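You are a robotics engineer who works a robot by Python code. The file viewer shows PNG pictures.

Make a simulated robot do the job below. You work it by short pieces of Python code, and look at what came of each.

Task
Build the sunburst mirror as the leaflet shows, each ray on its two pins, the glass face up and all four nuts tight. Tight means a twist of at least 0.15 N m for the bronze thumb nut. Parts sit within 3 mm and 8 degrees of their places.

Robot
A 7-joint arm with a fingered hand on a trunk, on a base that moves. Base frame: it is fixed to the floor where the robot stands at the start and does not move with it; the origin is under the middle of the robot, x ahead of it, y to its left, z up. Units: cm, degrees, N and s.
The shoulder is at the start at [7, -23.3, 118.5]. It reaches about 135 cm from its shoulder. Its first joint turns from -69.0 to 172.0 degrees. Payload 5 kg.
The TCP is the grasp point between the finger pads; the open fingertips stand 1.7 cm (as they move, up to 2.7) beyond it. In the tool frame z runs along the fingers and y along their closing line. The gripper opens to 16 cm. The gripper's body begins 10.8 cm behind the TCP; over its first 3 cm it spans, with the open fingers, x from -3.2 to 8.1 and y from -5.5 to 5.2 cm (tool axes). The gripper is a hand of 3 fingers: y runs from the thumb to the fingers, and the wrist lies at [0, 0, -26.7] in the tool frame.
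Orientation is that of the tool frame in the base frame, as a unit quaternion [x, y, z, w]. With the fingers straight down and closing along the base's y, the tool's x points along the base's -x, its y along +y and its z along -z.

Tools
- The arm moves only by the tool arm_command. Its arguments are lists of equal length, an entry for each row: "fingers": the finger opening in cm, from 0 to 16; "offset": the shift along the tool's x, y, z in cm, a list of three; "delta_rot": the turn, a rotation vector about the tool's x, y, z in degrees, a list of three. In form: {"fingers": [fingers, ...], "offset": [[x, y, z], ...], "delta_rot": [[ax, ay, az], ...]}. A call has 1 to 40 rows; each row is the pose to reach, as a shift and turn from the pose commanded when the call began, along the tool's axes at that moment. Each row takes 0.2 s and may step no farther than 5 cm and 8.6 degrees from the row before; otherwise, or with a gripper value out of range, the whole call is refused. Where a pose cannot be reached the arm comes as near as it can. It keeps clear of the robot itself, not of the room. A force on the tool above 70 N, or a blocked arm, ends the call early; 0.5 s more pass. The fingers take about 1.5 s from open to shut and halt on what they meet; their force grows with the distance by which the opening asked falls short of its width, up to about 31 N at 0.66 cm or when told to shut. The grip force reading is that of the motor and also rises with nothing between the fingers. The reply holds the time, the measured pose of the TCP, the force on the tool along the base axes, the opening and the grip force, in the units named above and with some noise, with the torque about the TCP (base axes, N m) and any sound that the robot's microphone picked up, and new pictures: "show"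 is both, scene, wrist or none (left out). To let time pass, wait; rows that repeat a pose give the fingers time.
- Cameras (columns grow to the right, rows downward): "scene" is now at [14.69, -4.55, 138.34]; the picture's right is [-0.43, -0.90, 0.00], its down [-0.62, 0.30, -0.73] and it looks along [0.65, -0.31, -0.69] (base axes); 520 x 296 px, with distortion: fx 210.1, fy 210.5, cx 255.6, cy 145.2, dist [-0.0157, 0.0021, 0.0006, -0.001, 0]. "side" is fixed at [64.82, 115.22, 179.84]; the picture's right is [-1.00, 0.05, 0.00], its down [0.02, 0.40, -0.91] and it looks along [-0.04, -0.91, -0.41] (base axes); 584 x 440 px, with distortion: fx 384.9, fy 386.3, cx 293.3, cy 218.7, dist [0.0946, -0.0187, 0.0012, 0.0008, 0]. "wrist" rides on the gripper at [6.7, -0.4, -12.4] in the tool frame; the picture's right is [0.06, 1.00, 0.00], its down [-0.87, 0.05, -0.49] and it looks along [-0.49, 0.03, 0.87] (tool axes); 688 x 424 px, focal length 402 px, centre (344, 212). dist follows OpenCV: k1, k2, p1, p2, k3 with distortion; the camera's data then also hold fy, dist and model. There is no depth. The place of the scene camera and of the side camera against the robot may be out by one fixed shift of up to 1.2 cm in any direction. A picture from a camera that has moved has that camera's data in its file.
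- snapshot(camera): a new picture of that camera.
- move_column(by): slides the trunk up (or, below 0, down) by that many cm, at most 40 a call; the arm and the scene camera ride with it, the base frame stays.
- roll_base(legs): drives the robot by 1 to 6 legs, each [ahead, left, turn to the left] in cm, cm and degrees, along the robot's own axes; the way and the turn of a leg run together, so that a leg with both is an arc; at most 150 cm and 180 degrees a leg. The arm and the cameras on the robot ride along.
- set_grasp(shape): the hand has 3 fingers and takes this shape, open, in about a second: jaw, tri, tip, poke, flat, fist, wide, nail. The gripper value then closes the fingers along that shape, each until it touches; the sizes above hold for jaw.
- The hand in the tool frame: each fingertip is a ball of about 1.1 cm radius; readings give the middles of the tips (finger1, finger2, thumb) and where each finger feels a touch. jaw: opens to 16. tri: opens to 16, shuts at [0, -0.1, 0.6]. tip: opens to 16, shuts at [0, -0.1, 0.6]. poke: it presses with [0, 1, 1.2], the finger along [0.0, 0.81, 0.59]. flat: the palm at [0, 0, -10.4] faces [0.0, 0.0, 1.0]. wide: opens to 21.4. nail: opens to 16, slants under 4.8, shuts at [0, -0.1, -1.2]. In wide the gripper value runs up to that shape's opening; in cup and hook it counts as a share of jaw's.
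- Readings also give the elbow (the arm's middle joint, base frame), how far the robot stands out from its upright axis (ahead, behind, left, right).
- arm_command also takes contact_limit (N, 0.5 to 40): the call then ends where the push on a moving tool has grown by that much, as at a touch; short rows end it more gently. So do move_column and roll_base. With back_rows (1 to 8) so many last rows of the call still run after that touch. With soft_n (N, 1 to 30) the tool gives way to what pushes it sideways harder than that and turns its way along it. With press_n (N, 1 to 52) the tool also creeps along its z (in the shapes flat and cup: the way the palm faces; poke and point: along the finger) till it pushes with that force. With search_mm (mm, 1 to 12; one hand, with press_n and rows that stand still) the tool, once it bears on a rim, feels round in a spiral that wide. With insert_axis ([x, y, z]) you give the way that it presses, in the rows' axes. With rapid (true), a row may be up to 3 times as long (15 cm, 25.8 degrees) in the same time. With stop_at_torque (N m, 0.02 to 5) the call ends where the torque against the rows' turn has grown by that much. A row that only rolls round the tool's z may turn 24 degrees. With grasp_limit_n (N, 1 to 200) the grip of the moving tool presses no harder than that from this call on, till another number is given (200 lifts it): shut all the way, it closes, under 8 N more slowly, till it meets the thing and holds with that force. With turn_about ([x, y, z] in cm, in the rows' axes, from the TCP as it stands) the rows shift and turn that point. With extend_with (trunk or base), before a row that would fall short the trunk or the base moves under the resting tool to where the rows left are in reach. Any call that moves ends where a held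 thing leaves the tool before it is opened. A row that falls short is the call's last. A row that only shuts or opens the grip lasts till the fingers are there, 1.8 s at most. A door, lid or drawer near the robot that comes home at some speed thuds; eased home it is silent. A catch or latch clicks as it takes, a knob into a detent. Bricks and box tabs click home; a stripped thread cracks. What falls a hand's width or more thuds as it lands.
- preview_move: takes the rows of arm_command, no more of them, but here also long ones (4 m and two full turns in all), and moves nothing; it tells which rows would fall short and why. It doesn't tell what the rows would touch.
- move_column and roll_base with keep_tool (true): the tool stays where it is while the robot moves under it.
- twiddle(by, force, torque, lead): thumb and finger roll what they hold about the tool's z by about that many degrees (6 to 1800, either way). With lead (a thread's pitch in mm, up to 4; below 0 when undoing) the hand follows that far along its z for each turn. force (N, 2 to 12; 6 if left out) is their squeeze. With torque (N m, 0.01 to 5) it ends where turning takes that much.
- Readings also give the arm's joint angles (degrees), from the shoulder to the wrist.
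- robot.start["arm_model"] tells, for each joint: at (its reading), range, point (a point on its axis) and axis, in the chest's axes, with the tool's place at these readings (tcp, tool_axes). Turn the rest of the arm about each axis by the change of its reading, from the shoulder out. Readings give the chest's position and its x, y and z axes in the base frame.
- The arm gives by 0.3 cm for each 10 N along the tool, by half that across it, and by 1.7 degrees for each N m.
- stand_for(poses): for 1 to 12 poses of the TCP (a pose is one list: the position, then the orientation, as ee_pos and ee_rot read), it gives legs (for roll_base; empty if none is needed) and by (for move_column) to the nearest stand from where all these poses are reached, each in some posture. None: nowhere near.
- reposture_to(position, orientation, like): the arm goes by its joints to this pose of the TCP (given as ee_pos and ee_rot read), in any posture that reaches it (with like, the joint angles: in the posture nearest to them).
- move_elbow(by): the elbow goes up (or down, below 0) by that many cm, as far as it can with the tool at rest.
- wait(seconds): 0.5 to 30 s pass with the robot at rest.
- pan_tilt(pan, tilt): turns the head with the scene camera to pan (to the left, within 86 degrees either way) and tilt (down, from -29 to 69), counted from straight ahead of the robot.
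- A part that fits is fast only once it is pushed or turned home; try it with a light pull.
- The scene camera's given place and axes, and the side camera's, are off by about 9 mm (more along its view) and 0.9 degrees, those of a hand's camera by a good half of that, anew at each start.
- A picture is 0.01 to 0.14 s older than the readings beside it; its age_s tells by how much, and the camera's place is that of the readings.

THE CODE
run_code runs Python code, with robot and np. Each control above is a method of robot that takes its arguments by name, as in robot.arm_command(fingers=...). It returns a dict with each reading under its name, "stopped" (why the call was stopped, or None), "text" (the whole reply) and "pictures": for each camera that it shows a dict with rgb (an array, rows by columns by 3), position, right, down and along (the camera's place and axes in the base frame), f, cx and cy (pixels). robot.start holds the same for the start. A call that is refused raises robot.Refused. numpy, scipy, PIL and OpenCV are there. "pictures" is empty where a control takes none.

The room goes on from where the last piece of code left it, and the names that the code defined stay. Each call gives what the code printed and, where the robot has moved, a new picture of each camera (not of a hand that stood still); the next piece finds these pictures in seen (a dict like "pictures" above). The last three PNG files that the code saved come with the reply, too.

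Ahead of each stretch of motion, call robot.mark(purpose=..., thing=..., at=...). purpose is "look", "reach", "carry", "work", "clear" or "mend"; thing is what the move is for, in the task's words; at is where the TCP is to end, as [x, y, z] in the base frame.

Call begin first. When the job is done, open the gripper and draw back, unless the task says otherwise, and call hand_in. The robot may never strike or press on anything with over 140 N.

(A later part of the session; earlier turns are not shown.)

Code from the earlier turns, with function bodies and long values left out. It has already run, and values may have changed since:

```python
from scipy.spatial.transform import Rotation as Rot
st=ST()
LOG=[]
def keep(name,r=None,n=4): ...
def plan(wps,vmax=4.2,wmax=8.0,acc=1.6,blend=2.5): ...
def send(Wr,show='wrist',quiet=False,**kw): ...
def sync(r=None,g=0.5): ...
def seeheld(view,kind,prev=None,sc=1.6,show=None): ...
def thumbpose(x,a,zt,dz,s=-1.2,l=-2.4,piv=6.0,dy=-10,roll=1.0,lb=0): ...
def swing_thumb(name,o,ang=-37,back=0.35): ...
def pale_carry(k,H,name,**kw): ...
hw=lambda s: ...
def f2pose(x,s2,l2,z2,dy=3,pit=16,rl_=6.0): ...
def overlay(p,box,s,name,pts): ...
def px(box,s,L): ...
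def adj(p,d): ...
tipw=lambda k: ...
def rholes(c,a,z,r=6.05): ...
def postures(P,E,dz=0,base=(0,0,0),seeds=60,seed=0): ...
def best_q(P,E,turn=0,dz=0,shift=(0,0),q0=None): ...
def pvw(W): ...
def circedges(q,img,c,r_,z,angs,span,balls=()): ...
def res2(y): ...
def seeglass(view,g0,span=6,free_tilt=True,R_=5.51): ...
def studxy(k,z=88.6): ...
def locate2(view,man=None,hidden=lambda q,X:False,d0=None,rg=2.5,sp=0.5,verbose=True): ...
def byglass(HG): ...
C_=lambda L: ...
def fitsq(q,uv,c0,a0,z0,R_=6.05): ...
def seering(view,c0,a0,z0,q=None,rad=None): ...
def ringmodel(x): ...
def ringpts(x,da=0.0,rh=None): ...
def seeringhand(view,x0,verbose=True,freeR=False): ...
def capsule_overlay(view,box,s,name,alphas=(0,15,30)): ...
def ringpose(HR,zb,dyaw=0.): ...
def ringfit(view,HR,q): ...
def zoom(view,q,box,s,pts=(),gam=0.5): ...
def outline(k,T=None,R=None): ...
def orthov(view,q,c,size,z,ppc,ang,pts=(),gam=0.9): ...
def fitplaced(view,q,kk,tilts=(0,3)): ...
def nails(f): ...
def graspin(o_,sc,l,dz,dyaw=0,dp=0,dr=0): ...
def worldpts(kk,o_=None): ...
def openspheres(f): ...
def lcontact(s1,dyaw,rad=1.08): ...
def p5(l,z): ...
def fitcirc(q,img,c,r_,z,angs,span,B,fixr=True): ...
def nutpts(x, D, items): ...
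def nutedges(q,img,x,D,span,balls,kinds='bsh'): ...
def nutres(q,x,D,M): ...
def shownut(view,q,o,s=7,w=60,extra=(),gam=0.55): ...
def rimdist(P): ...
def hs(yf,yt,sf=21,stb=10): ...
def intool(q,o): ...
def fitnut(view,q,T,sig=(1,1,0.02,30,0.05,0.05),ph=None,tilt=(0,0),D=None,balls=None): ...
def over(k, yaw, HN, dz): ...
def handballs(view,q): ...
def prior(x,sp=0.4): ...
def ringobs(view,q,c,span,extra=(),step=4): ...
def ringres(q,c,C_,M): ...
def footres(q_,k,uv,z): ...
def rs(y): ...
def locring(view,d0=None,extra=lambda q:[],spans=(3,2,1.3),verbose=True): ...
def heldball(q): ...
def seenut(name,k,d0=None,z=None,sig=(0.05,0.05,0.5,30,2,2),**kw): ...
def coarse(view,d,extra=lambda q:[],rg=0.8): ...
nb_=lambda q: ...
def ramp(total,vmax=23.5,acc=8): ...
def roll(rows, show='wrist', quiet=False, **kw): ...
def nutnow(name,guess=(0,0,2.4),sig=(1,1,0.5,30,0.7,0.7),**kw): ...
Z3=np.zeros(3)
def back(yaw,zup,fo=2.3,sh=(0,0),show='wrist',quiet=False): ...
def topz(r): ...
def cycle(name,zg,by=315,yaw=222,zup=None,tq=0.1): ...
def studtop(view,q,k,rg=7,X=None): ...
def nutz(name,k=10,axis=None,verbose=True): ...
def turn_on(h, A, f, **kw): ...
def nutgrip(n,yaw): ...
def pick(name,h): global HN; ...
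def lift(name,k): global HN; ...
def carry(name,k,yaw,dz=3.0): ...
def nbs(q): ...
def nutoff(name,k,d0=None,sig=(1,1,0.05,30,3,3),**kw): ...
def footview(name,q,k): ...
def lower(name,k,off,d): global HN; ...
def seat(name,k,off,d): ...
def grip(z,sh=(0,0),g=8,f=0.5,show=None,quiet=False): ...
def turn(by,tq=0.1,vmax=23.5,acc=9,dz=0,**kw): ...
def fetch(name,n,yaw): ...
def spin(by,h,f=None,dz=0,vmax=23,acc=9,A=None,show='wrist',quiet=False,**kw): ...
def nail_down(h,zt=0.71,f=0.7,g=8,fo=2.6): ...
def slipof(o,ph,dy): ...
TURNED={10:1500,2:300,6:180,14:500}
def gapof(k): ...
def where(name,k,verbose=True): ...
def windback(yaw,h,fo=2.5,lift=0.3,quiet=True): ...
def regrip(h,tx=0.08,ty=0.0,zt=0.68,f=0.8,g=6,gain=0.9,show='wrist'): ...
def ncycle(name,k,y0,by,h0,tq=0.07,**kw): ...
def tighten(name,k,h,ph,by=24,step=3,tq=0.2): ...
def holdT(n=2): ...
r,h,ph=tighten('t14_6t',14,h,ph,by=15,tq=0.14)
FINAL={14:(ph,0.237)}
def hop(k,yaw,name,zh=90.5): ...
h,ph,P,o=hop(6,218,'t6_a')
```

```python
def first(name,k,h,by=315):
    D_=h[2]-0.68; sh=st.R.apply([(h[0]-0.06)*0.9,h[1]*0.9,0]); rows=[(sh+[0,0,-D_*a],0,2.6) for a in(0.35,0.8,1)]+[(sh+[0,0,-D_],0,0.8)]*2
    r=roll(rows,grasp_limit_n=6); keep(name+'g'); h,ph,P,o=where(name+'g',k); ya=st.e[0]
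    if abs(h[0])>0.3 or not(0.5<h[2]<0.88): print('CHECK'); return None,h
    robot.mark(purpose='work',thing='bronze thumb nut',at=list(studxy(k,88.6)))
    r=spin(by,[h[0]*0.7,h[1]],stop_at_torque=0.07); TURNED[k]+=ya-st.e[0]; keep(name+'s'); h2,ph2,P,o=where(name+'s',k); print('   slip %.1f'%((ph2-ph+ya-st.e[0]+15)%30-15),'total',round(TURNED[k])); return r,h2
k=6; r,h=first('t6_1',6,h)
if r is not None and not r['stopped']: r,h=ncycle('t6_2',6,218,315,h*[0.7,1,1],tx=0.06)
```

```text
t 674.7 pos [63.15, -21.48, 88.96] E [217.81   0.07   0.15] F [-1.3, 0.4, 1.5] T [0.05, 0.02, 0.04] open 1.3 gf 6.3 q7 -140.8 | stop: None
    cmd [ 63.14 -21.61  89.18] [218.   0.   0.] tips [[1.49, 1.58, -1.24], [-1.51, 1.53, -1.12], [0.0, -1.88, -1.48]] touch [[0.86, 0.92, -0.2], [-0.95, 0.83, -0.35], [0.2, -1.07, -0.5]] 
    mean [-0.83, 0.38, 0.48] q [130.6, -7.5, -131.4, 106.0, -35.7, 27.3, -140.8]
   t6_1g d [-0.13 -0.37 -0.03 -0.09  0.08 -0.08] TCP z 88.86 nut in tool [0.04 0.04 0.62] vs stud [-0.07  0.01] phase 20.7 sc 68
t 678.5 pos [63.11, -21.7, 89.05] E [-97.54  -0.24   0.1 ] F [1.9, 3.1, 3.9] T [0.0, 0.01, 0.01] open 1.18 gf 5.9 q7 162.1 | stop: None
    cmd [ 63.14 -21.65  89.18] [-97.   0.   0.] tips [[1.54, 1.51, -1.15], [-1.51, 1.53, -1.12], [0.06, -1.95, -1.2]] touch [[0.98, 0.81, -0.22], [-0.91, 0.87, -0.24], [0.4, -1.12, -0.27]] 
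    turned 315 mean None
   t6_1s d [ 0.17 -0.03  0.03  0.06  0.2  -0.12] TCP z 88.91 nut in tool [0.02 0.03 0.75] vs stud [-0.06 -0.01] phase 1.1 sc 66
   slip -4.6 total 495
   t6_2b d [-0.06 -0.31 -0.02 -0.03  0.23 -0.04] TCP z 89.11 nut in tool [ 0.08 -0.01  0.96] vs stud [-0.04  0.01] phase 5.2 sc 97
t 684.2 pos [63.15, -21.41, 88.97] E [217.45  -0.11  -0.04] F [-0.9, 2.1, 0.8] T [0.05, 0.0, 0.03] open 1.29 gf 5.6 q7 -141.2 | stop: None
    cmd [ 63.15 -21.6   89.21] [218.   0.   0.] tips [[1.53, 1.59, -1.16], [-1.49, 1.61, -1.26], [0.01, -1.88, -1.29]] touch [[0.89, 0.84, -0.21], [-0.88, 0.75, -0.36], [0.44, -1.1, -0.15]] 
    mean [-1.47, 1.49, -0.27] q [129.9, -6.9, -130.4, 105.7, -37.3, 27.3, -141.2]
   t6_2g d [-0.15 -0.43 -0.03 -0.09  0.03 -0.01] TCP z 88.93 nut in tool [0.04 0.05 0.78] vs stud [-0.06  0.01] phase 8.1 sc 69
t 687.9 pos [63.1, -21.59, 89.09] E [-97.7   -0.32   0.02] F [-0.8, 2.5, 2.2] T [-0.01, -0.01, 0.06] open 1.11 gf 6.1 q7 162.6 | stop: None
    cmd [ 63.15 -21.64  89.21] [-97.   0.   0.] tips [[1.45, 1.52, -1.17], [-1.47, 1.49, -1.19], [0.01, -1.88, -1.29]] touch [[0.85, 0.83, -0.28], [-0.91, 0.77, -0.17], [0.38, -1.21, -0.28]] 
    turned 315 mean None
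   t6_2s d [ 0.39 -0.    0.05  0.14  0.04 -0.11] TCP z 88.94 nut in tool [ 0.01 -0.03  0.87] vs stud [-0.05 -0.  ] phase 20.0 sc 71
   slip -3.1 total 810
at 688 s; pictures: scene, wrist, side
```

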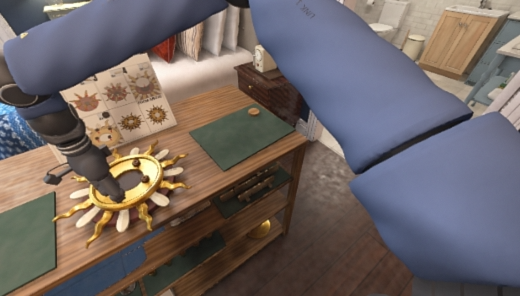

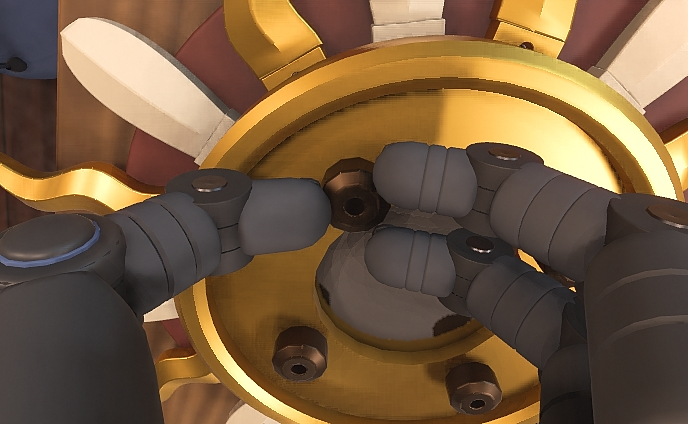

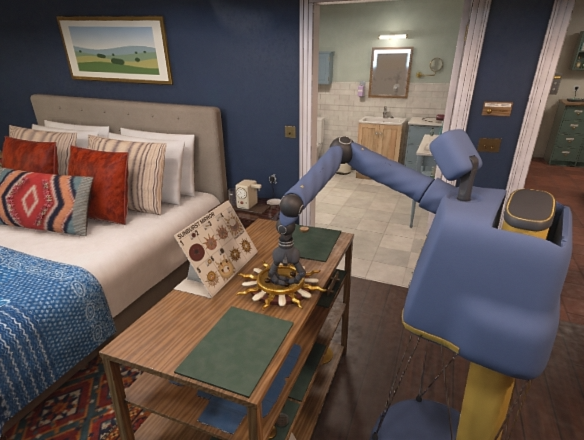

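```python
for i in(3,4):
    r,h=ncycle('t6_%d'%i,6,224,315,h*[0.7,1,1],tx=0.06,zt=0.62)
    if r['stopped']: break
nutz('t6_%ds'%i,6)
```

```text
t6_3b d [ 0.06 -0.33 -0.03 -0.09  0.03 -0.09] TCP z 89.24 nut in tool [ 0.1  -0.01  1.18] vs stud [-0.08 -0.01] phase 15.4 sc 95
t 693.7 pos [63.17, -21.35, 88.86] E [223.69   0.     0.  ] F [-0.5, 1.7, 1.4] T [0.04, 0.02, -0.01] open 1.23 gf 6.2 q7 -145.6 | stop: None
    cmd [ 63.16 -21.62  88.95] [224.   0.   0.] tips [[1.48, 1.54, -1.16], [-1.45, 1.5, -1.19], [-0.01, -1.9, -1.36]] touch [[0.95, 0.91, -0.23], [-0.9, 0.78, -0.22], [-0.27, -1.14, -0.31]] 
    mean [-0.53, 0.66, 0.99] q [131.8, -8.7, -133.3, 106.0, -32.6, 28.0, -145.6]
   t6_3g d [-0.05 -0.27 -0.02 -0.08 -0.05 -0.09] TCP z 88.76 nut in tool [0.03 0.06 0.69] vs stud [-0.06  0.01] phase 20.5 sc 65
t 697.5 pos [63.11, -21.54, 88.74] E [-91.62  -0.08  -0.08] F [-0.9, 1.6, 3.7] T [-0.01, -0.02, 0.03] open 1.19 gf 5.8 q7 156.4 | stop: None
    cmd [ 63.16 -21.67  88.95] [-91.   0.   0.] tips [[1.47, 1.52, -1.16], [-1.54, 1.61, -1.18], [-0.01, -1.9, -1.36]] touch [[0.9, 0.8, -0.13], [-0.83, 0.73, -0.17], [0.19, -1.06, -0.24]] 
    turned 315 mean None
   t6_3s d [ 0.28  0.01  0.02  0.06  0.04 -0.02] TCP z 88.69 nut in tool [-0.01  0.04  0.71] vs stud [-0.05 -0.  ] phase 8.9 sc 73
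   slip 3.4 total 1125
   t6_4b d [-0.02 -0.28 -0.02 -0.04  0.21  0.04] TCP z 89.08 nut in tool [ 0.07 -0.03  1.09] vs stud [-0.06 -0.  ] phase 7.2 sc 97
t 703.1 pos [63.2, -21.6, 88.68] E [223.54  -0.04   0.11] F [-0.5, 1.2, 1.2] T [-0.02, 0.03, 0.01] open 1.2 gf 5.8 q7 -146.2 | stop: None
    cmd [ 63.17 -21.61  88.77] [224.   0.   0.] tips [[1.5, 1.63, -1.22], [-1.54, 1.54, -1.2], [-0.01, -1.83, -1.27]] touch [[0.82, 0.82, -0.19], [-0.91, 0.78, -0.26], [0.05, -1.13, -0.49]] 
    mean [-0.94, 1.42, 1.12] q [130.8, -8.1, -132.3, 105.9, -34.5, 27.4, -146.2]
   t6_4g d [ 0.03 -0.18 -0.02 -0.06  0.16 -0.11] TCP z 88.55 nut in tool [0.02 0.02 0.57] vs stud [-0.06  0.  ] phase 8.2 sc 69
t 706.9 pos [63.21, -21.65, 88.64] E [-91.46  -0.24  -0.08] F [-3.1, -1.0, 0.3] T [-0.01, 0.0, 0.01] open 1.13 gf 5.7 q7 155.9 | stop: None
    cmd [ 63.17 -21.63  88.77] [-91.   0.   0.] tips [[1.52, 1.55, -1.18], [-1.54, 1.54, -1.2], [-0.01, -1.83, -1.27]] touch [[0.95, 0.84, -0.16], [-0.93, 0.78, -0.12], [0.32, -1.1, -0.37]] 
    turned 315 mean None
   t6_4s d [ 0.23 -0.01  0.01  0.01  0.15 -0.08] TCP z 88.54 nut in tool [0.01 0.01 0.64] vs stud [-0.04 -0.  ] phase 19.9 sc 60
   slip -3.3 total 1440
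   t6_4s d [ 0.23 -0.01  0.01  0.01  0.15 -0.08] gap by ray 0.21 by size 0.02 nut xy [ 63.24 -21.55] studs {}
at 707 s; pictures: scene, wrist, side
```

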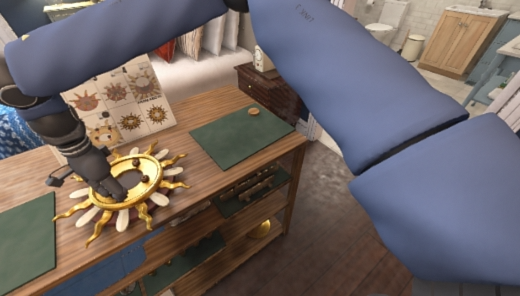

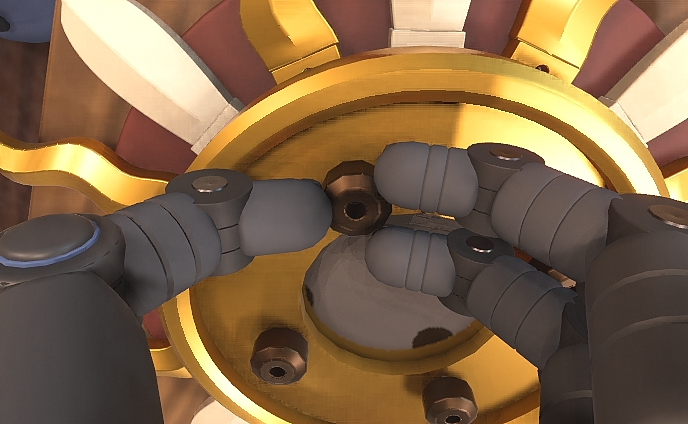

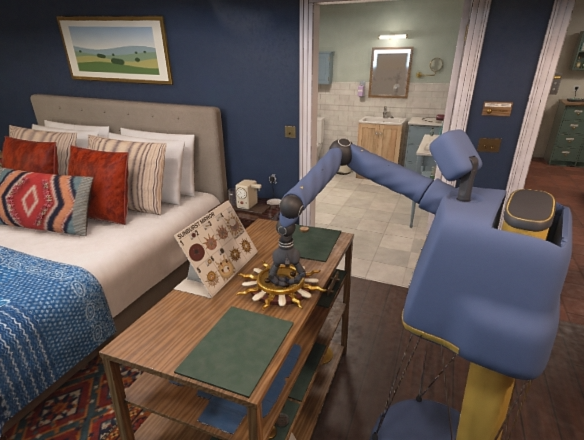

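```python
def laststroke(name,k,y0,by,h0):
    windback(y0,h0); keep(name+'b'); h,ph,P,o=where(name+'b',k)
    r=regrip(h,tx=0.06,zt=0.64,g=16,f=0.3); keep(name+'g'); h,ph,P,o=where(name+'g',k); ya=st.e[0]
    if abs(h[0])>0.25 or not(0.5<h[2]<0.8): print('CHECK'); return None,h,ph
    r=spin(by,[h[0]*0.8,h[1]],vmax=10,acc=5,stop_at_torque=0.11); TURNED[k]+=ya-st.e[0]; keep(name+'s'); h2,ph2,P,o=where(name+'s',k); print('   slip %.1f'%((ph2-ph+ya-st.e[0]+15)%30-15),'total',round(TURNED[k])); return r,h2,ph2
r,h,ph=laststroke('t6_5',6,205,285,h*[0.7,1,1])
```

```text
t6_5b d [ 0.09 -0.17 -0.01 -0.01  0.14 -0.12] TCP z 88.92 nut in tool [ 0.01 -0.07  1.02] vs stud [-0.05  0.  ] phase 22.4 sc 90
t 712.6 pos [63.06, -21.63, 88.6] E [204.71   0.2    0.16] F [-2.7, -1.1, 1.8] T [-0.01, -0.04, 0.05] open 1.02 gf 15.5 q7 -128.8 | stop: None
    cmd [ 63.11 -21.58  88.69] [205.   0.   0.] tips [[1.5, 1.76, -1.06], [-1.49, 1.17, -1.21], [0.04, -2.07, -1.29]] touch [[0.85, 1.04, -0.18], [-0.86, 0.3, -0.17], [0.19, -1.34, -0.47]] 
    mean [-1.41, -1.26, 1.57] q [129.1, -6.5, -130.0, 105.9, -38.2, 26.4, -128.8]
   t6_5g d [-0.22 -0.29 -0.02 -0.06  0.1  -0.1 ] TCP z 88.49 nut in tool [ 0.19 -0.07  0.59] vs stud [-0.06  0.  ] phase 19.3 sc 67
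t 714.4 pos [62.9, -21.46, 88.63] E [161.47   0.19  -0.26] F [-1.4, 3.4, 0.9] T [-0.01, -0.06, -0.12] open 0.9 gf 16.0 q7 -88.7 | stop: stopped in row 7: the torque grew by the amount asked; the commanded pose is now the measured one
    cmd [ 63.05 -21.47  88.69] [161.47   0.     0.  ] tips [[1.5, 1.76, -1.06], [-1.5, 1.0, -1.13], [-0.05, -2.0, -1.33]] touch [[0.9, 0.95, -0.04], [-0.87, 0.35, -0.18], [0.28, -1.21, -0.34]] 
    turned 44 mean None
   t6_5s d [-0.21 -0.38 -0.01 -0.02  0.13  0.  ] TCP z 88.58 nut in tool [ 0.22 -0.02  0.7 ] vs stud [-0.08  0.01] phase 13.1 sc 65
   slip 7.4 total 1484
at 714 s; pictures: scene, wrist, side
```

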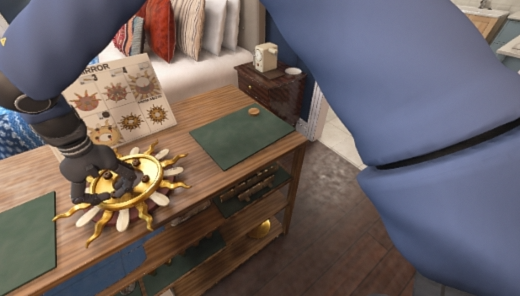

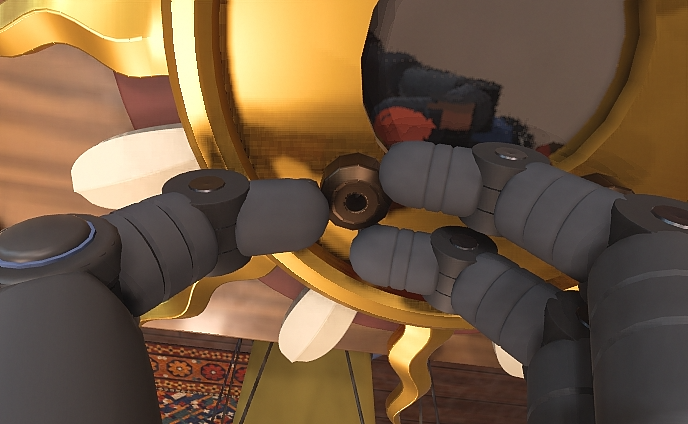

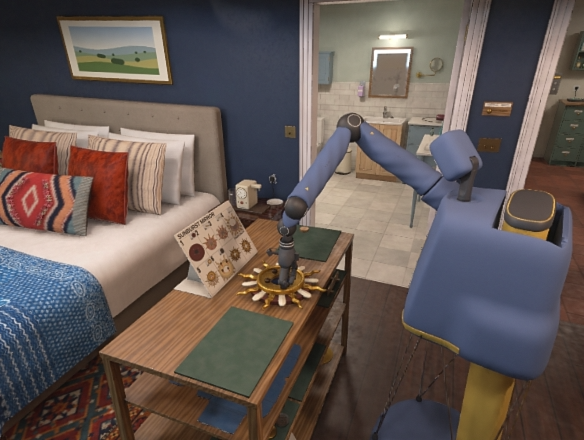

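```python
sync(g=1.0); print(st.p,st.e)
r,h,ph=tighten('t6_5t',6,h*[0.8,1,1],ph,by=15,tq=0.34)
```

```text
[ 62.9  -21.46  88.63] [161.471   0.189  -0.263]
t 716.0 pos [63.04, -21.5, 88.64] E [147.12   0.37  -0.35] F [-0.6, 2.2, 3.4] T [0.06, -0.01, 0.19] open 0.89 gf 16.4 q7 -75.2 | stop: None
    cmd [ 62.92 -21.42  88.63] [146.47   0.11  -0.3 ] tips [[1.51, 1.62, -1.08], [-1.47, 1.08, -1.05], [-0.05, -2.0, -1.33]] touch [[0.96, 1.0, -0.09], [-0.89, 0.43, -0.2], [-0.08, -1.17, -0.4]] 
    turned 15 mean None
   t6_5t d [-0.    0.01 -0.01 -0.03  0.15  0.02] TCP z 88.66 nut in tool [ 0.21 -0.04  0.78] vs stud [-0.06  0.01] phase 8.4 sc 62
   hand 15.0 nut 4.7
at 716 s; pictures: scene, wrist, side
```

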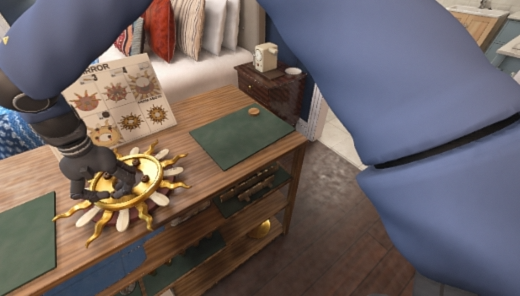

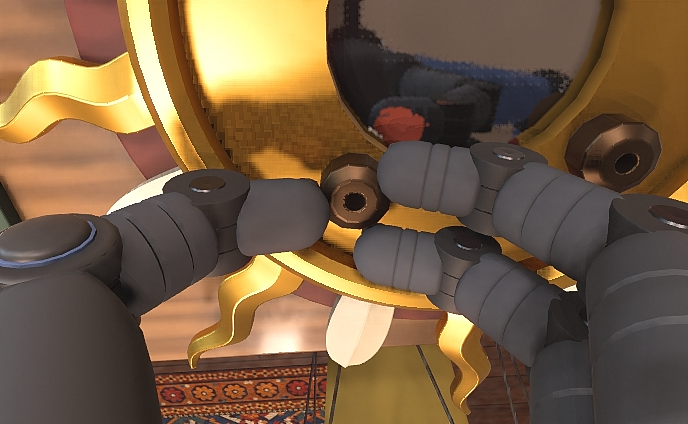

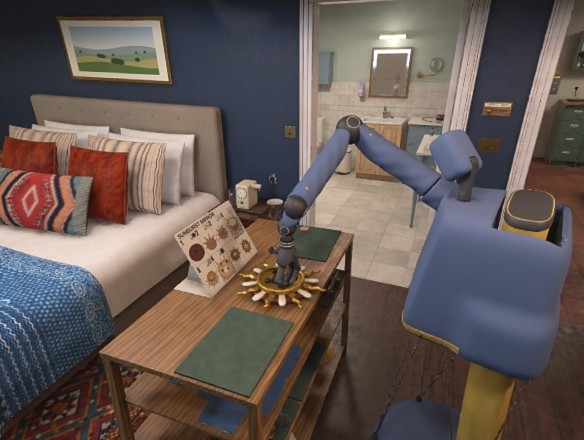

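```python
ya=st.e[0]; r=spin(0,[0.15,-0.03],A=[3,6,9,12],dz=-0.08,stop_at_torque=0.14); keep('t6_5u'); h,ph2,P,o=where('t6_5u',6); print('   hand %.1f nut %.1f'%(ya-st.e[0],(ph-ph2+5)%30-5)); ph=ph2; Tq=holdT()
```

```text
t 717.3 pos [63.08, -21.53, 88.71] E [134.97   0.08  -0.41] F [-0.7, 1.1, 3.4] T [0.03, 0.0, 0.25] open 0.91 gf 16.0 q7 -64.4 | stop: None
    cmd [ 62.93 -21.39  88.55] [134.47   0.05  -0.32] tips [[1.55, 1.52, -1.12], [-1.51, 1.3, -1.11], [-0.05, -2.0, -1.33]] touch [[0.91, 0.73, -0.1], [-0.9, 0.51, -0.22], [0.35, -1.23, -0.29]] 
    turned 12 mean None
   t6_5u d [ 0.01 -0.02 -0.01  0.02  0.12 -0.03] TCP z 88.68 nut in tool [ 0.11 -0.09  0.79] vs stud [-0.02  0.03] phase 6.3 sc 60
   hand 12.0 nut 2.1
   held torque [0.25, 0.2, 0.15] mean 0.200 F [-2.29, 0.17, 3.58]
at 718 s; pictures: scene, wrist, side
```

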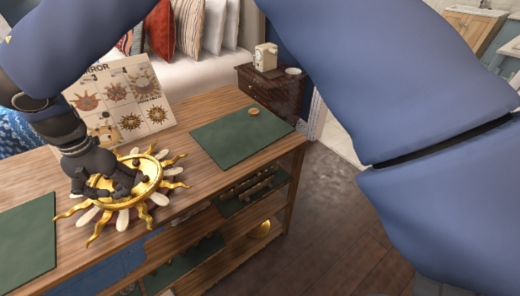

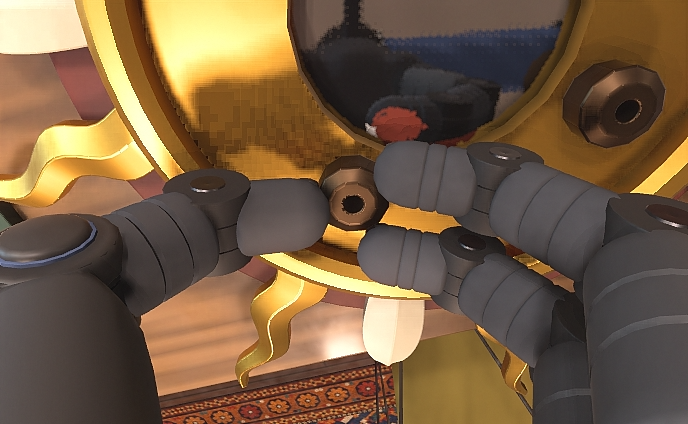

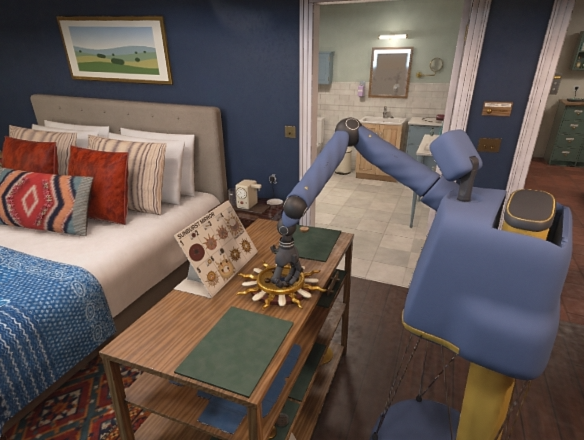

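```python
ya=st.e[0]; r=spin(0,[0.08,-0.06],A=[3,6,9,12],stop_at_torque=0.16,grasp_limit_n=20); keep('t6_5v'); h,ph2,P,o=where('t6_5v',6); print('   hand %.1f nut %.1f'%(ya-st.e[0],(ph-ph2+5)%30-5)); ph=ph2; Tq=holdT()
```

```text
t 720.3 pos [63.07, -21.52, 88.73] E [124.2    0.25  -0.26] F [0.8, 0.2, 0.3] T [0.06, -0.02, 0.12] open 0.83 gf 20.5 q7 -53.8 | stop: stopped in row 4: the torque grew by the amount asked; the commanded pose is now the measured one
    cmd [ 62.93 -21.37  88.55] [124.21  -0.01  -0.32] tips [[1.55, 1.52, -1.12], [-1.51, 1.28, -1.21], [-0.05, -2.0, -1.33]] touch [[0.89, 0.82, -0.11], [-0.9, 0.45, -0.08], [0.29, -1.23, -0.3]] 
    turned 10 mean None
   t6_5v d [ 0.1   0.04 -0.    0.    0.09 -0.04] TCP z 88.70 nut in tool [ 0.1  -0.13  0.82] vs stud [-0.04  0.02] phase 26.1 sc 59
   hand 10.3 nut 10.2
   held torque [0.12, 0.08, 0.14] mean 0.113 F [0.29, 1.45, 0.41]
at 721 s; pictures: scene, wrist, side
```

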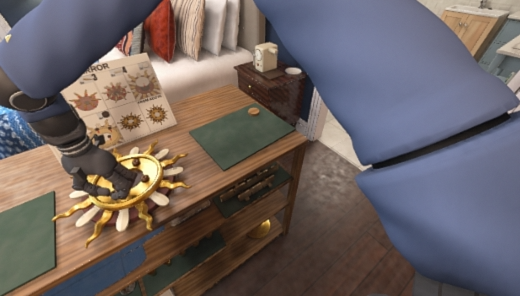

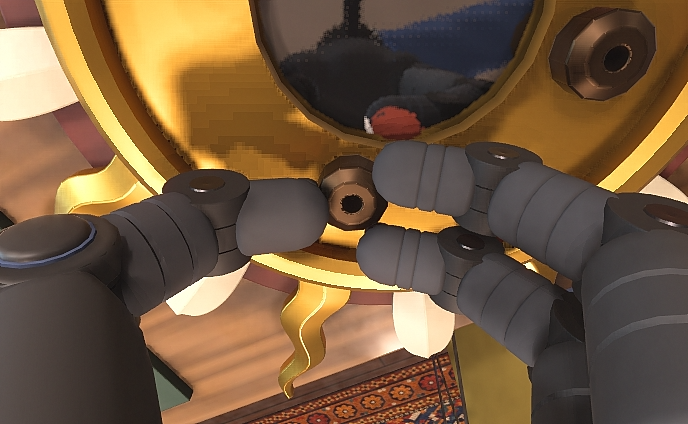

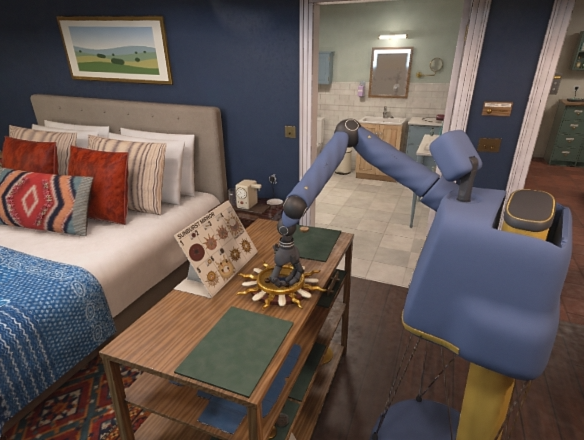

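```python
print([ (x['t'],x.get('sound')) for x in LOG[-120:] if x.get('sound') or 'sound' in x['text']]); print(LOG[-1]['text'][-420:])
FINAL[6]=(ph,0.3); sync(g=1.0); st.f=0.3
h,ph,P,o=hop(2,220,'t2_a')
```

```text
[]
.0]
trunk travel left (down, up): [-57.8, 36.2]
robot x, y, heading: [0.44, -0.04, -34.7]
stands out: [72.8, 28.0, 28.0, 31.4]
chest position: [0.38, -0.41, 118.83]
chest axes: [[0.8211, -0.5708, -0.0045], [0.5708, 0.8211, 0.001], [0.0031, -0.0034, 1.0]]
head pan, tilt: [-25.6, 43.2]
stops so far: 1, the hardest at 128 N
stopped in row 4: the torque grew by the amount asked; the commanded pose is now the measured one
14
t 725.9 pos [71.43, -24.31, 90.47] E [219.99   0.03   0.25] F [-0.3, 0.8, 0.0] T [0.03, 0.0, -0.01] open 2.87 gf 0.1 q7 -152.1 | stop: None
    cmd [ 71.29 -24.52  90.5 ] [220.   0.   0.] tips [[1.49, 2.52, -1.19], [-1.57, 2.55, -1.2], [0.0, -2.72, -1.3]] touch None 
   t2_a d [ 0.06 -0.09 -0.01 -0.11 -0.05  0.03] TCP z 90.49 nut in tool [-0.12 -0.02  2.28] vs stud [-0.05  0.01] phase 25.8 sc 99
at 726 s; pictures: scene, wrist, side
```

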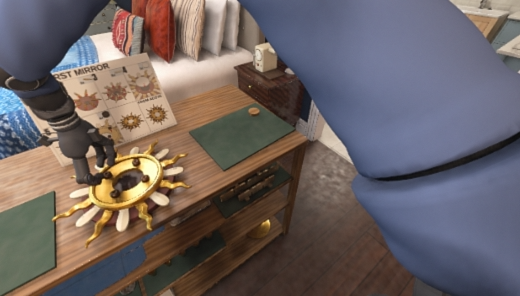

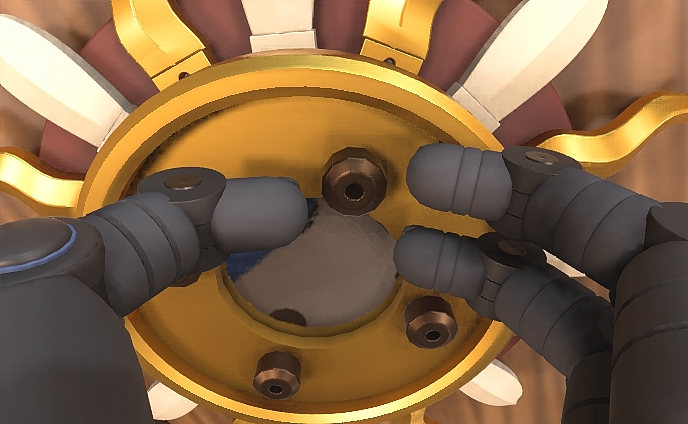

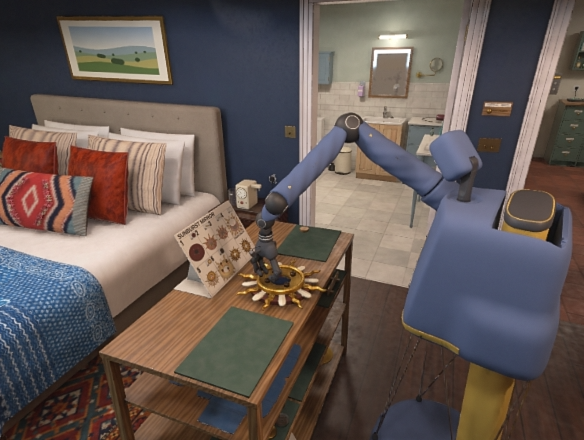

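```python
k=2; r,h=first('t2_1',2,h+[0.03,0,0.03])
for i in(2,3):
    if r is None or r['stopped']: break
    r,h=ncycle('t2_%d'%i,2,220,315,h*[0.7,1,1],tx=0.04,zt=0.64)
```

```text
t 728.3 pos [71.18, -24.54, 88.85] E [219.88   0.03   0.25] F [-1.1, 2.0, 1.8] T [0.02, -0.02, 0.0] open 1.29 gf 5.8 q7 -151.9 | stop: None
    cmd [ 71.18 -24.59  88.87] [220.   0.   0.] tips [[1.51, 1.61, -1.2], [-1.51, 1.45, -1.19], [-0.04, -2.01, -1.33]] touch [[0.96, 0.9, -0.19], [-0.88, 0.72, -0.3], [0.23, -1.1, -0.43]] 
    mean [-1.58, 1.18, 1.15] q [125.3, -8.3, -131.2, 93.4, -41.6, 31.9, -151.9]
   t2_1g d [ 0.14 -0.18 -0.02 -0.06  0.05 -0.01] TCP z 88.81 nut in tool [0.1  0.01 0.6 ] vs stud [-0.05  0.02] phase 25.8 sc 72
t 732.0 pos [71.22, -24.58, 88.89] E [-95.35  -0.25  -0.07] F [-1.3, 2.4, 1.8] T [0.0, -0.01, 0.04] open 1.24 gf 5.9 q7 149.8 | stop: None
    cmd [ 71.22 -24.62  88.87] [-95.   0.   0.] tips [[1.51, 1.61, -1.2], [-1.51, 1.45, -1.19], [0.02, -1.88, -1.27]] touch [[0.93, 0.88, -0.21], [-0.87, 0.85, -0.33], [0.32, -1.12, -0.29]] 
    turned 315 mean None
   t2_1s d [ 0.33  0.04  0.    0.02  0.03 -0.  ] TCP z 88.85 nut in tool [0.05 0.02 0.73] vs stud [-0.04 -0.01] phase 6.5 sc 63
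   slip -4.3 total 615
   t2_2b d [ 0.08 -0.24  0.01  0.01 -0.02 -0.11] TCP z 89.12 nut in tool [ 0.02 -0.16  1.  ] vs stud [-0.04  0.01] phase 11.8 sc 81
t 738.2 pos [71.12, -24.48, 88.87] E [220.13   0.11   0.04] F [-0.5, 1.0, 0.8] T [0.0, 0.0, 0.01] open 1.36 gf 3.8 q7 -147.2 | stop: None
    cmd [ 71.09 -24.49  88.81] [220.   0.   0.] tips [[1.45, 1.74, -1.19], [-1.47, 1.51, -1.29], [-0.03, -1.97, -1.42]] touch [[0.89, 1.02, -0.24], None, [0.37, -1.09, -0.43]] 
    mean [-0.85, 0.95, 0.6] q [129.3, -11.6, -137.4, 94.3, -31.6, 34.4, -147.2]
   t2_2g d [ 0.1  -0.24 -0.01 -0.04 -0.01 -0.04] TCP z 88.80 nut in tool [0.12 0.02 0.68] vs stud [-0.05  0.01] phase 11.2 sc 75
t 741.9 pos [71.19, -24.48, 88.79] E [-95.59  -0.16   0.01] F [-1.6, 4.5, 2.8] T [-0.03, -0.03, 0.01] open 1.26 gf 6.3 q7 150.6 | stop: None
    cmd [ 71.14 -24.54  88.81] [-95.   0.   0.] tips [[1.47, 1.49, -1.24], [-1.49, 1.61, -1.18], [-0.02, -1.86, -1.42]] touch [[0.86, 0.86, -0.38], [-0.92, 0.9, -0.23], [0.26, -1.06, -0.26]] 
    turned 315 mean None
   t2_2s d [ 0.23  0.18  0.01  0.06  0.03 -0.03] TCP z 88.73 nut in tool [-0.02  0.04  0.7 ] vs stud [-0.05  0.  ] phase 25.4 sc 56
   slip -0.7 total 930
   t2_3b d [ 0.11 -0.16 -0.02 -0.03  0.07 -0.12] TCP z 89.15 nut in tool [0.12 0.06 1.11] vs stud [-0.04  0.  ] phase 22.8 sc 101
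t 747.9 pos [71.21, -24.42, 88.76] E [219.77   0.03   0.25] F [-1.5, 1.6, 2.6] T [-0.01, 0.01, 0.03] open 1.36 gf 6.2 q7 -145.6 | stop: None
    cmd [ 71.26 -24.51  88.64] [220.   0.   0.] tips [[1.55, 1.57, -1.19], [-1.5, 1.57, -1.2], [0.0, -1.86, -1.39]] touch [[0.83, 0.82, -0.31], [-0.87, 0.9, -0.35], [0.19, -1.07, -0.5]] 
    mean [-1.5, 1.16, 1.56] q [130.1, -12.7, -138.9, 94.4, -29.2, 34.8, -145.6]
   t2_3g d [ 0.08 -0.16 -0.02 -0.03  0.03 -0.09] TCP z 88.65 nut in tool [0.01 0.04 0.61] vs stud [-0.05  0.02] phase 21.0 sc 66
t 751.6 pos [71.23, -24.53, 88.79] E [-95.35  -0.16   0.01] F [-1.2, 5.7, 2.5] T [0.0, 0.01, 0.05] open 1.36 gf 6.2 q7 150.2 | stop: None
    cmd [ 71.24 -24.54  88.64] [-95.   0.   0.] tips [[1.55, 1.57, -1.19], [-1.5, 1.57, -1.2], [0.0, -1.86, -1.39]] touch [[0.89, 0.77, -0.31], [-0.88, 0.9, -0.34], [0.17, -1.17, -0.43]] 
    turned 315 mean None
   t2_3s d [ 0.31 -0.06 -0.02 -0.06  0.06 -0.15] TCP z 88.60 nut in tool [-0.02  0.08  0.65] vs stud [-0.03 -0.01] phase 7.7 sc 62
   slip 1.7 total 1245
at 752 s; pictures: scene, wrist, side
```

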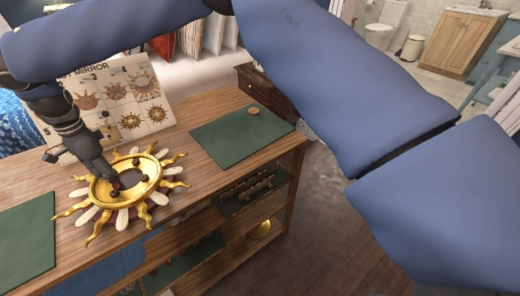

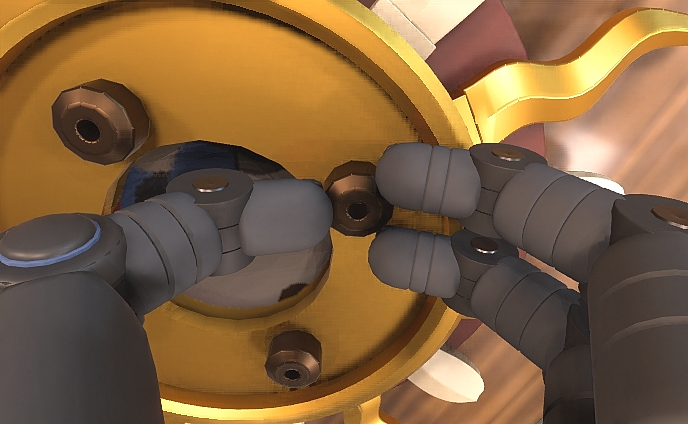

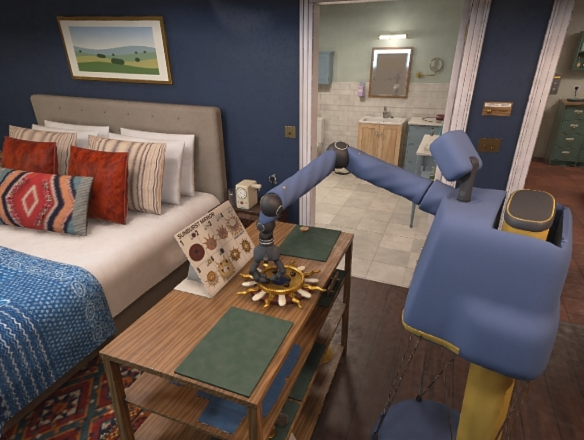

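```python
def laststroke(name,k,y0,by,h0,tq=0.11):
    windback(y0,h0); keep(name+'b'); h,ph,P,o=where(name+'b',k)
    r=regrip(h,tx=0.0,zt=0.62,g=16,f=0.3); keep(name+'g'); h,ph,P,o=where(name+'g',k); ya=st.e[0]
    if abs(h[0])>0.25 or not(0.5<h[2]<0.8): print('CHECK'); return None,h,ph
    r=spin(by,[h[0]*0.8,h[1]],vmax=10,acc=5,stop_at_torque=tq); TURNED[k]+=ya-st.e[0]
    if r['stopped']: sync(g=1.0)
    keep(name+'s'); h2,ph2,P,o=where(name+'s',k); print('   slip %.1f'%((ph2-ph+ya-st.e[0]+15)%30-15),'total',round(TURNED[k])); return r,h2,ph2
r,h,ph=laststroke('t2_4',2,220,280,h*[0.7,1,1])
```

```text
t2_4b d [ 0.17 -0.36 -0.03 -0.02  0.09  0.02] TCP z 88.84 nut in tool [ 0.01 -0.1   0.89] vs stud [-0.04 -0.  ] phase 5.0 sc 90
t 757.6 pos [71.43, -24.57, 88.74] E [219.62   0.03   0.25] F [3.1, -1.8, 0.1] T [0.0, 0.03, 0.07] open 0.99 gf 15.6 q7 -146.3 | stop: None
    cmd [ 71.22 -24.42  88.66] [220.   0.   0.] tips [[1.51, 1.48, -1.11], [-1.56, 1.5, -1.16], [0.0, -2.02, -1.24]] touch [[0.91, 0.6, -0.11], [-0.93, 0.86, -0.17], [0.25, -1.15, -0.45]] 
    mean [1.84, -1.28, 1.21] q [129.6, -12.3, -138.1, 94.1, -30.6, 34.6, -146.3]
   t2_4g d [ 0.11 -0.12 -0.05 -0.12  0.1  -0.1 ] TCP z 88.63 nut in tool [-0.05 -0.07  0.68] vs stud [-0.03 -0.  ] phase 7.5 sc 66
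t 763.6 pos [71.25, -24.47, 88.64] E [-38.54   0.11  -0.04] F [1.9, -2.0, 0.8] T [0.02, 0.04, -0.11] open 0.91 gf 15.9 q7 94.1 | stop: stopped in row 28: the torque grew by the amount asked; the commanded pose is now the measured one
    cmd [ 71.16 -24.31  88.66] [-38.54   0.    -0.  ] tips [[1.5, 1.23, -1.09], [-1.56, 1.5, -1.16], [0.02, -2.15, -1.26]] touch [[0.95, 0.46, -0.07], [-0.93, 0.83, -0.13], [0.26, -1.28, -0.31]] 
    turned 259 mean None
   t2_4s d [0.05 0.12 0.01 0.04 0.2  0.01] TCP z 88.64 nut in tool [-0.11 -0.1   0.76] vs stud [-0.01  0.02] phase 27.1 sc 52
   slip 8.1 total 1504
at 764 s; pictures: scene, wrist, side
```

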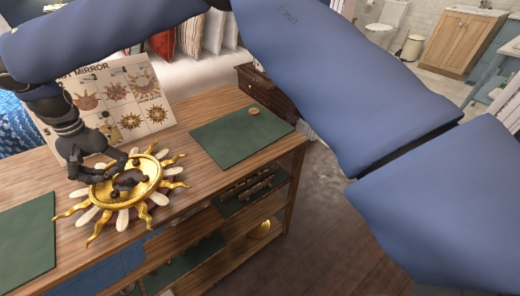

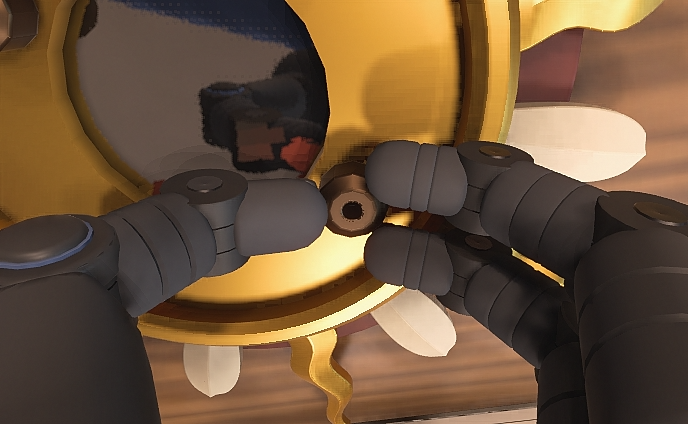

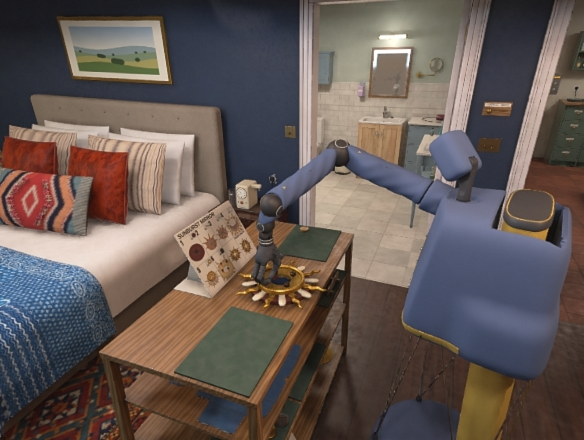

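```python
def topup(name,k,h,ph,by,tq,g=19,sh=(0,0,0)):
    ya=st.e[0]; s=st.R.apply(sh); A=np.arange(3,by+0.01,3); c=st.R.apply([h[0],h[1],0])
    rows=[(s*min(1,(i+1)/2)+c-Rot.from_euler('z',-a,degrees=True).apply(c),a,st.f) for i,a in enumerate(A)]
    r=roll(rows,stop_at_torque=tq,grasp_limit_n=g)
    if r['stopped']: sync(g=1.0)
    keep(name); h2,ph2,P,o=where(name,k); print('   hand %.1f nut %.1f'%(ya-st.e[0],(ph-ph2+5)%30-5),r.get('sound','')); return r,h2,ph2
r,h,ph=topup('t2_4t',2,h*[0.8,1,1],ph,18,0.4,sh=(-0.1,0,0.05))
```

```text
t 766.1 pos [71.22, -24.42, 88.63] E [-56.05  -0.05  -0.1 ] F [-3.6, 1.8, 1.5] T [-0.03, 0.05, 0.2] open 0.9 gf 19.4 q7 112.2 | stop: None
    cmd [ 71.37 -24.54  88.59] [-56.54   0.09  -0.07] tips [[1.49, 1.14, -1.1], [-1.42, 1.58, -1.09], [0.02, -2.15, -1.26]] touch [[0.89, 0.41, -0.2], [-0.89, 0.86, -0.13], [-0.14, -1.27, -0.32]] 
    mean None q [111.1, -1.0, -111.5, 89.8, -68.4, 20.9, 112.2]
   t2_4t d [ 0.17 -0.09 -0.01 -0.01  0.17  0.02] TCP z 88.64 nut in tool [-0.19 -0.08  0.76] vs stud [-0.03  0.01] phase 16.1 sc 60
   hand 18.0 nut 11.0
at 766 s; pictures: scene, wrist, side
```

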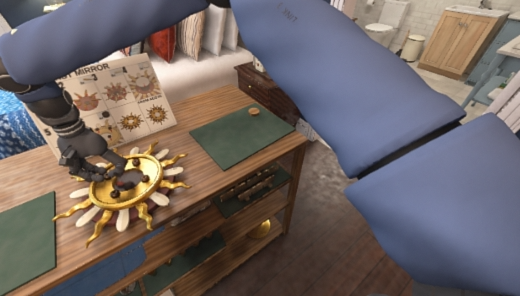

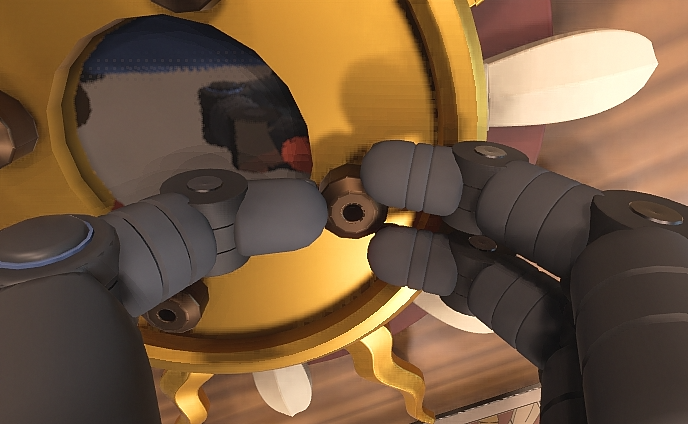

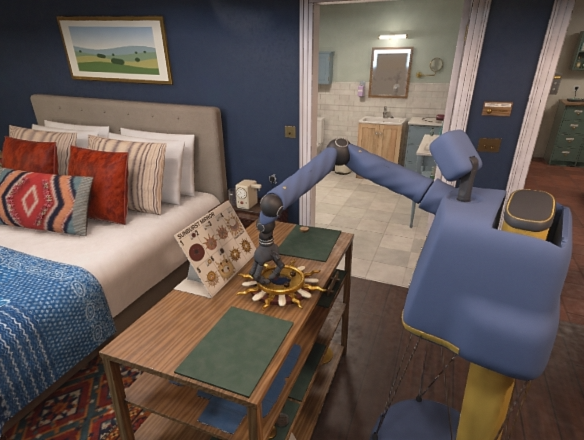

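```python
r,h,ph=topup('t2_4u',2,h*[0.8,1,1],ph,9,0.16,g=20,sh=(-0.12,0,0.03)); Tq=holdT()
```

```text
t 767.1 pos [71.4, -24.28, 88.65] E [-64.93  -0.21  -0.54] F [-7.8, 5.3, 2.5] T [-0.08, 0.05, 0.29] open 0.81 gf 19.8 q7 119.9 | stop: None
    cmd [ 71.46 -24.64  88.56] [-65.54   0.08  -0.08] tips [[1.52, 0.87, -1.07], [-1.42, 1.58, -1.09], [0.02, -2.15, -1.26]] touch [[0.88, 0.43, -0.26], [-0.9, 0.89, -0.12], [-0.34, -1.31, -0.17]] 
    mean None q [110.1, -1.1, -110.3, 88.9, -70.3, 20.4, 119.9]
   t2_4u d [ 0.35 -0.04 -0.02 -0.1   0.02  0.02] TCP z 88.64 nut in tool [-0.22 -0.13  0.76] vs stud [-0.02 -0.02] phase 12.9 sc 57
   hand 9.0 nut 3.1 
   held torque [0.29, 0.22, 0.18] mean 0.230 F [-8.36, 5.46, 3.17]
at 768 s; pictures: scene, wrist, side
```

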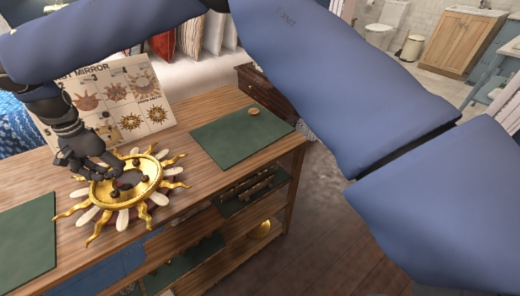

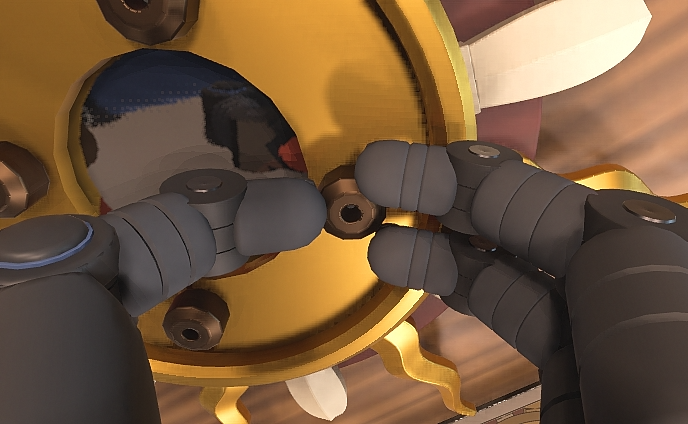

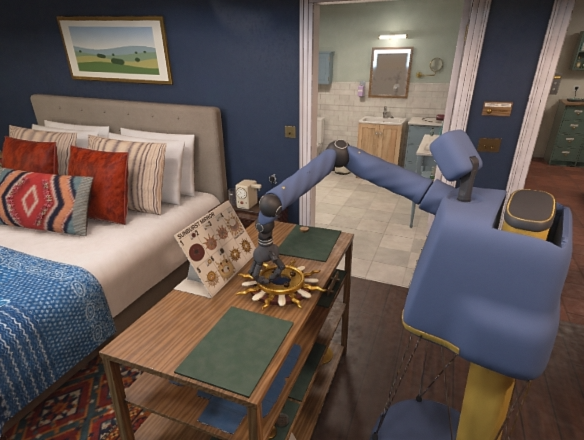

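```python
FINAL[2]=(ph,0.29)
h,ph,P,o=hop(10,55,'t10_a')
```

```text
15
t 773.9 pos [60.19, -29.51, 90.49] E [55.18  0.05 -0.1 ] F [-0.5, 0.1, 0.5] T [0.02, -0.02, 0.04] open 2.91 gf 0.0 q7 10.0 | stop: None
    cmd [ 60.29 -29.56  90.5 ] [55.  0.  0.] tips [[1.48, 2.48, -1.09], [-1.5, 2.61, -1.08], [-0.02, -2.72, -1.27]] touch None 
   t10_a d [-0.07  0.36  0.03  0.04  0.18  0.  ] TCP z 90.47 nut in tool [ 0.   -0.17  2.59] vs stud [-0.02  0.01] phase 15.6 sc 96
at 774 s; pictures: scene, wrist, side
```

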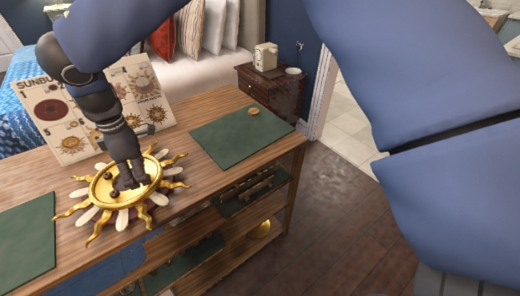

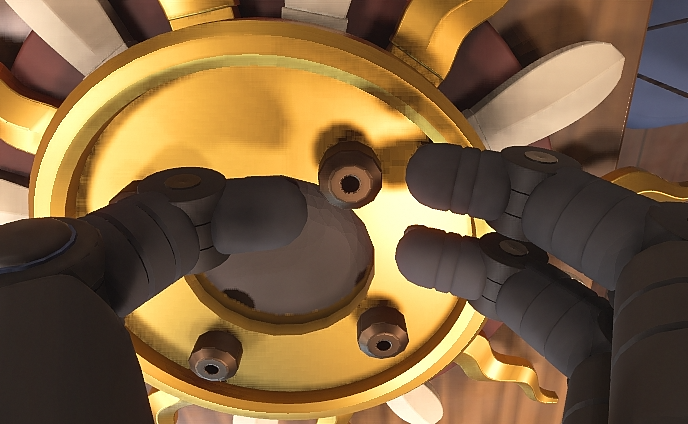

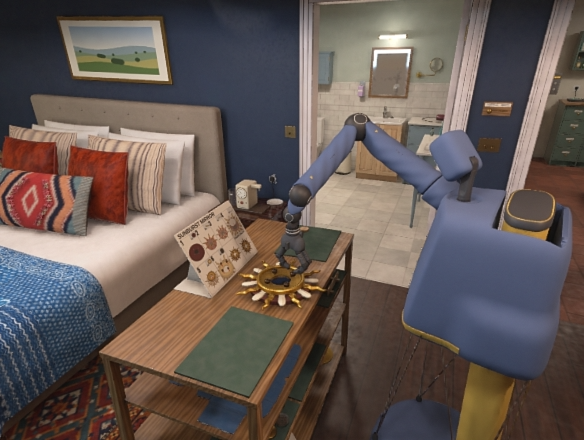

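```python
k=10; D_=h[2]-0.62; sh=st.R.apply([(h[0]-0.08)*0.9,(h[1]+0.03)*0.9,0]); rows=[(sh+[0,0,-D_*a],0,2.6) for a in(0.3,0.65,0.9,1)]+[(sh+[0,0,-D_],0,0.3)]*3
r=roll(rows,grasp_limit_n=18); keep('t10_g'); h,ph,P,o=where('t10_g',10)
if abs(h[0])<0.25 and 0.48<h[2]<0.8:
    robot.mark(purpose='work',thing='bronze thumb nut',at=list(studxy(10,88.6)))
    r,h,ph=topup('t10_s',10,h*[0.8,1,1],ph,21,0.24,g=18)
```

```text
t 776.4 pos [60.32, -29.62, 88.5] E [54.67  0.2   0.11] F [-0.9, 0.5, 1.2] T [-0.04, 0.03, -0.04] open 1.0 gf 12.8 q7 10.3 | stop: None
    cmd [ 60.43 -29.57  88.53] [55.  0.  0.] tips [[1.51, 1.47, -1.1], [-1.46, 1.31, -1.15], [0.07, -2.02, -1.41]] touch [[0.93, 0.8, -0.24], [-0.89, 0.65, -0.11], [-0.1, -1.21, -0.61]] 
    mean [-1.18, 1.1, 0.75] q [121.1, 6.1, -122.0, 108.1, -54.4, 21.1, 10.3]
   t10_g d [-0.08  0.3   0.05  0.03  0.3   0.03] TCP z 88.51 nut in tool [ 0.06 -0.07  0.63] vs stud [0.   0.04] phase 14.0 sc 62
t 779.4 pos [60.33, -29.66, 88.5] E [38.28  0.29 -0.14] F [0.6, 1.6, 0.0] T [-0.04, 0.02, 0.03] open 1.0 gf 18.1 q7 26.0 | stop: stopped in row 7: the torque grew by the amount asked; the commanded pose is now the measured one
    cmd [ 60.46 -29.57  88.53] [38.28  0.    0.  ] tips [[1.51, 1.47, -1.1], [-1.51, 1.43, -1.13], [0.07, -2.02, -1.41]] touch [[0.93, 0.87, -0.19], [-0.88, 0.77, -0.07], [0.26, -1.16, -0.48]] 
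    mean None q [119.8, 6.8, -120.2, 107.8, -56.7, 20.4, 26.0]
   t10_s d [0.1  0.33 0.05 0.04 0.27 0.03] TCP z 88.51 nut in tool [ 0.03 -0.06  0.63] vs stud [0.01 0.02] phase 1.8 sc 77
   hand 16.7 nut 12.2
at 779 s; pictures: scene, wrist, side
```

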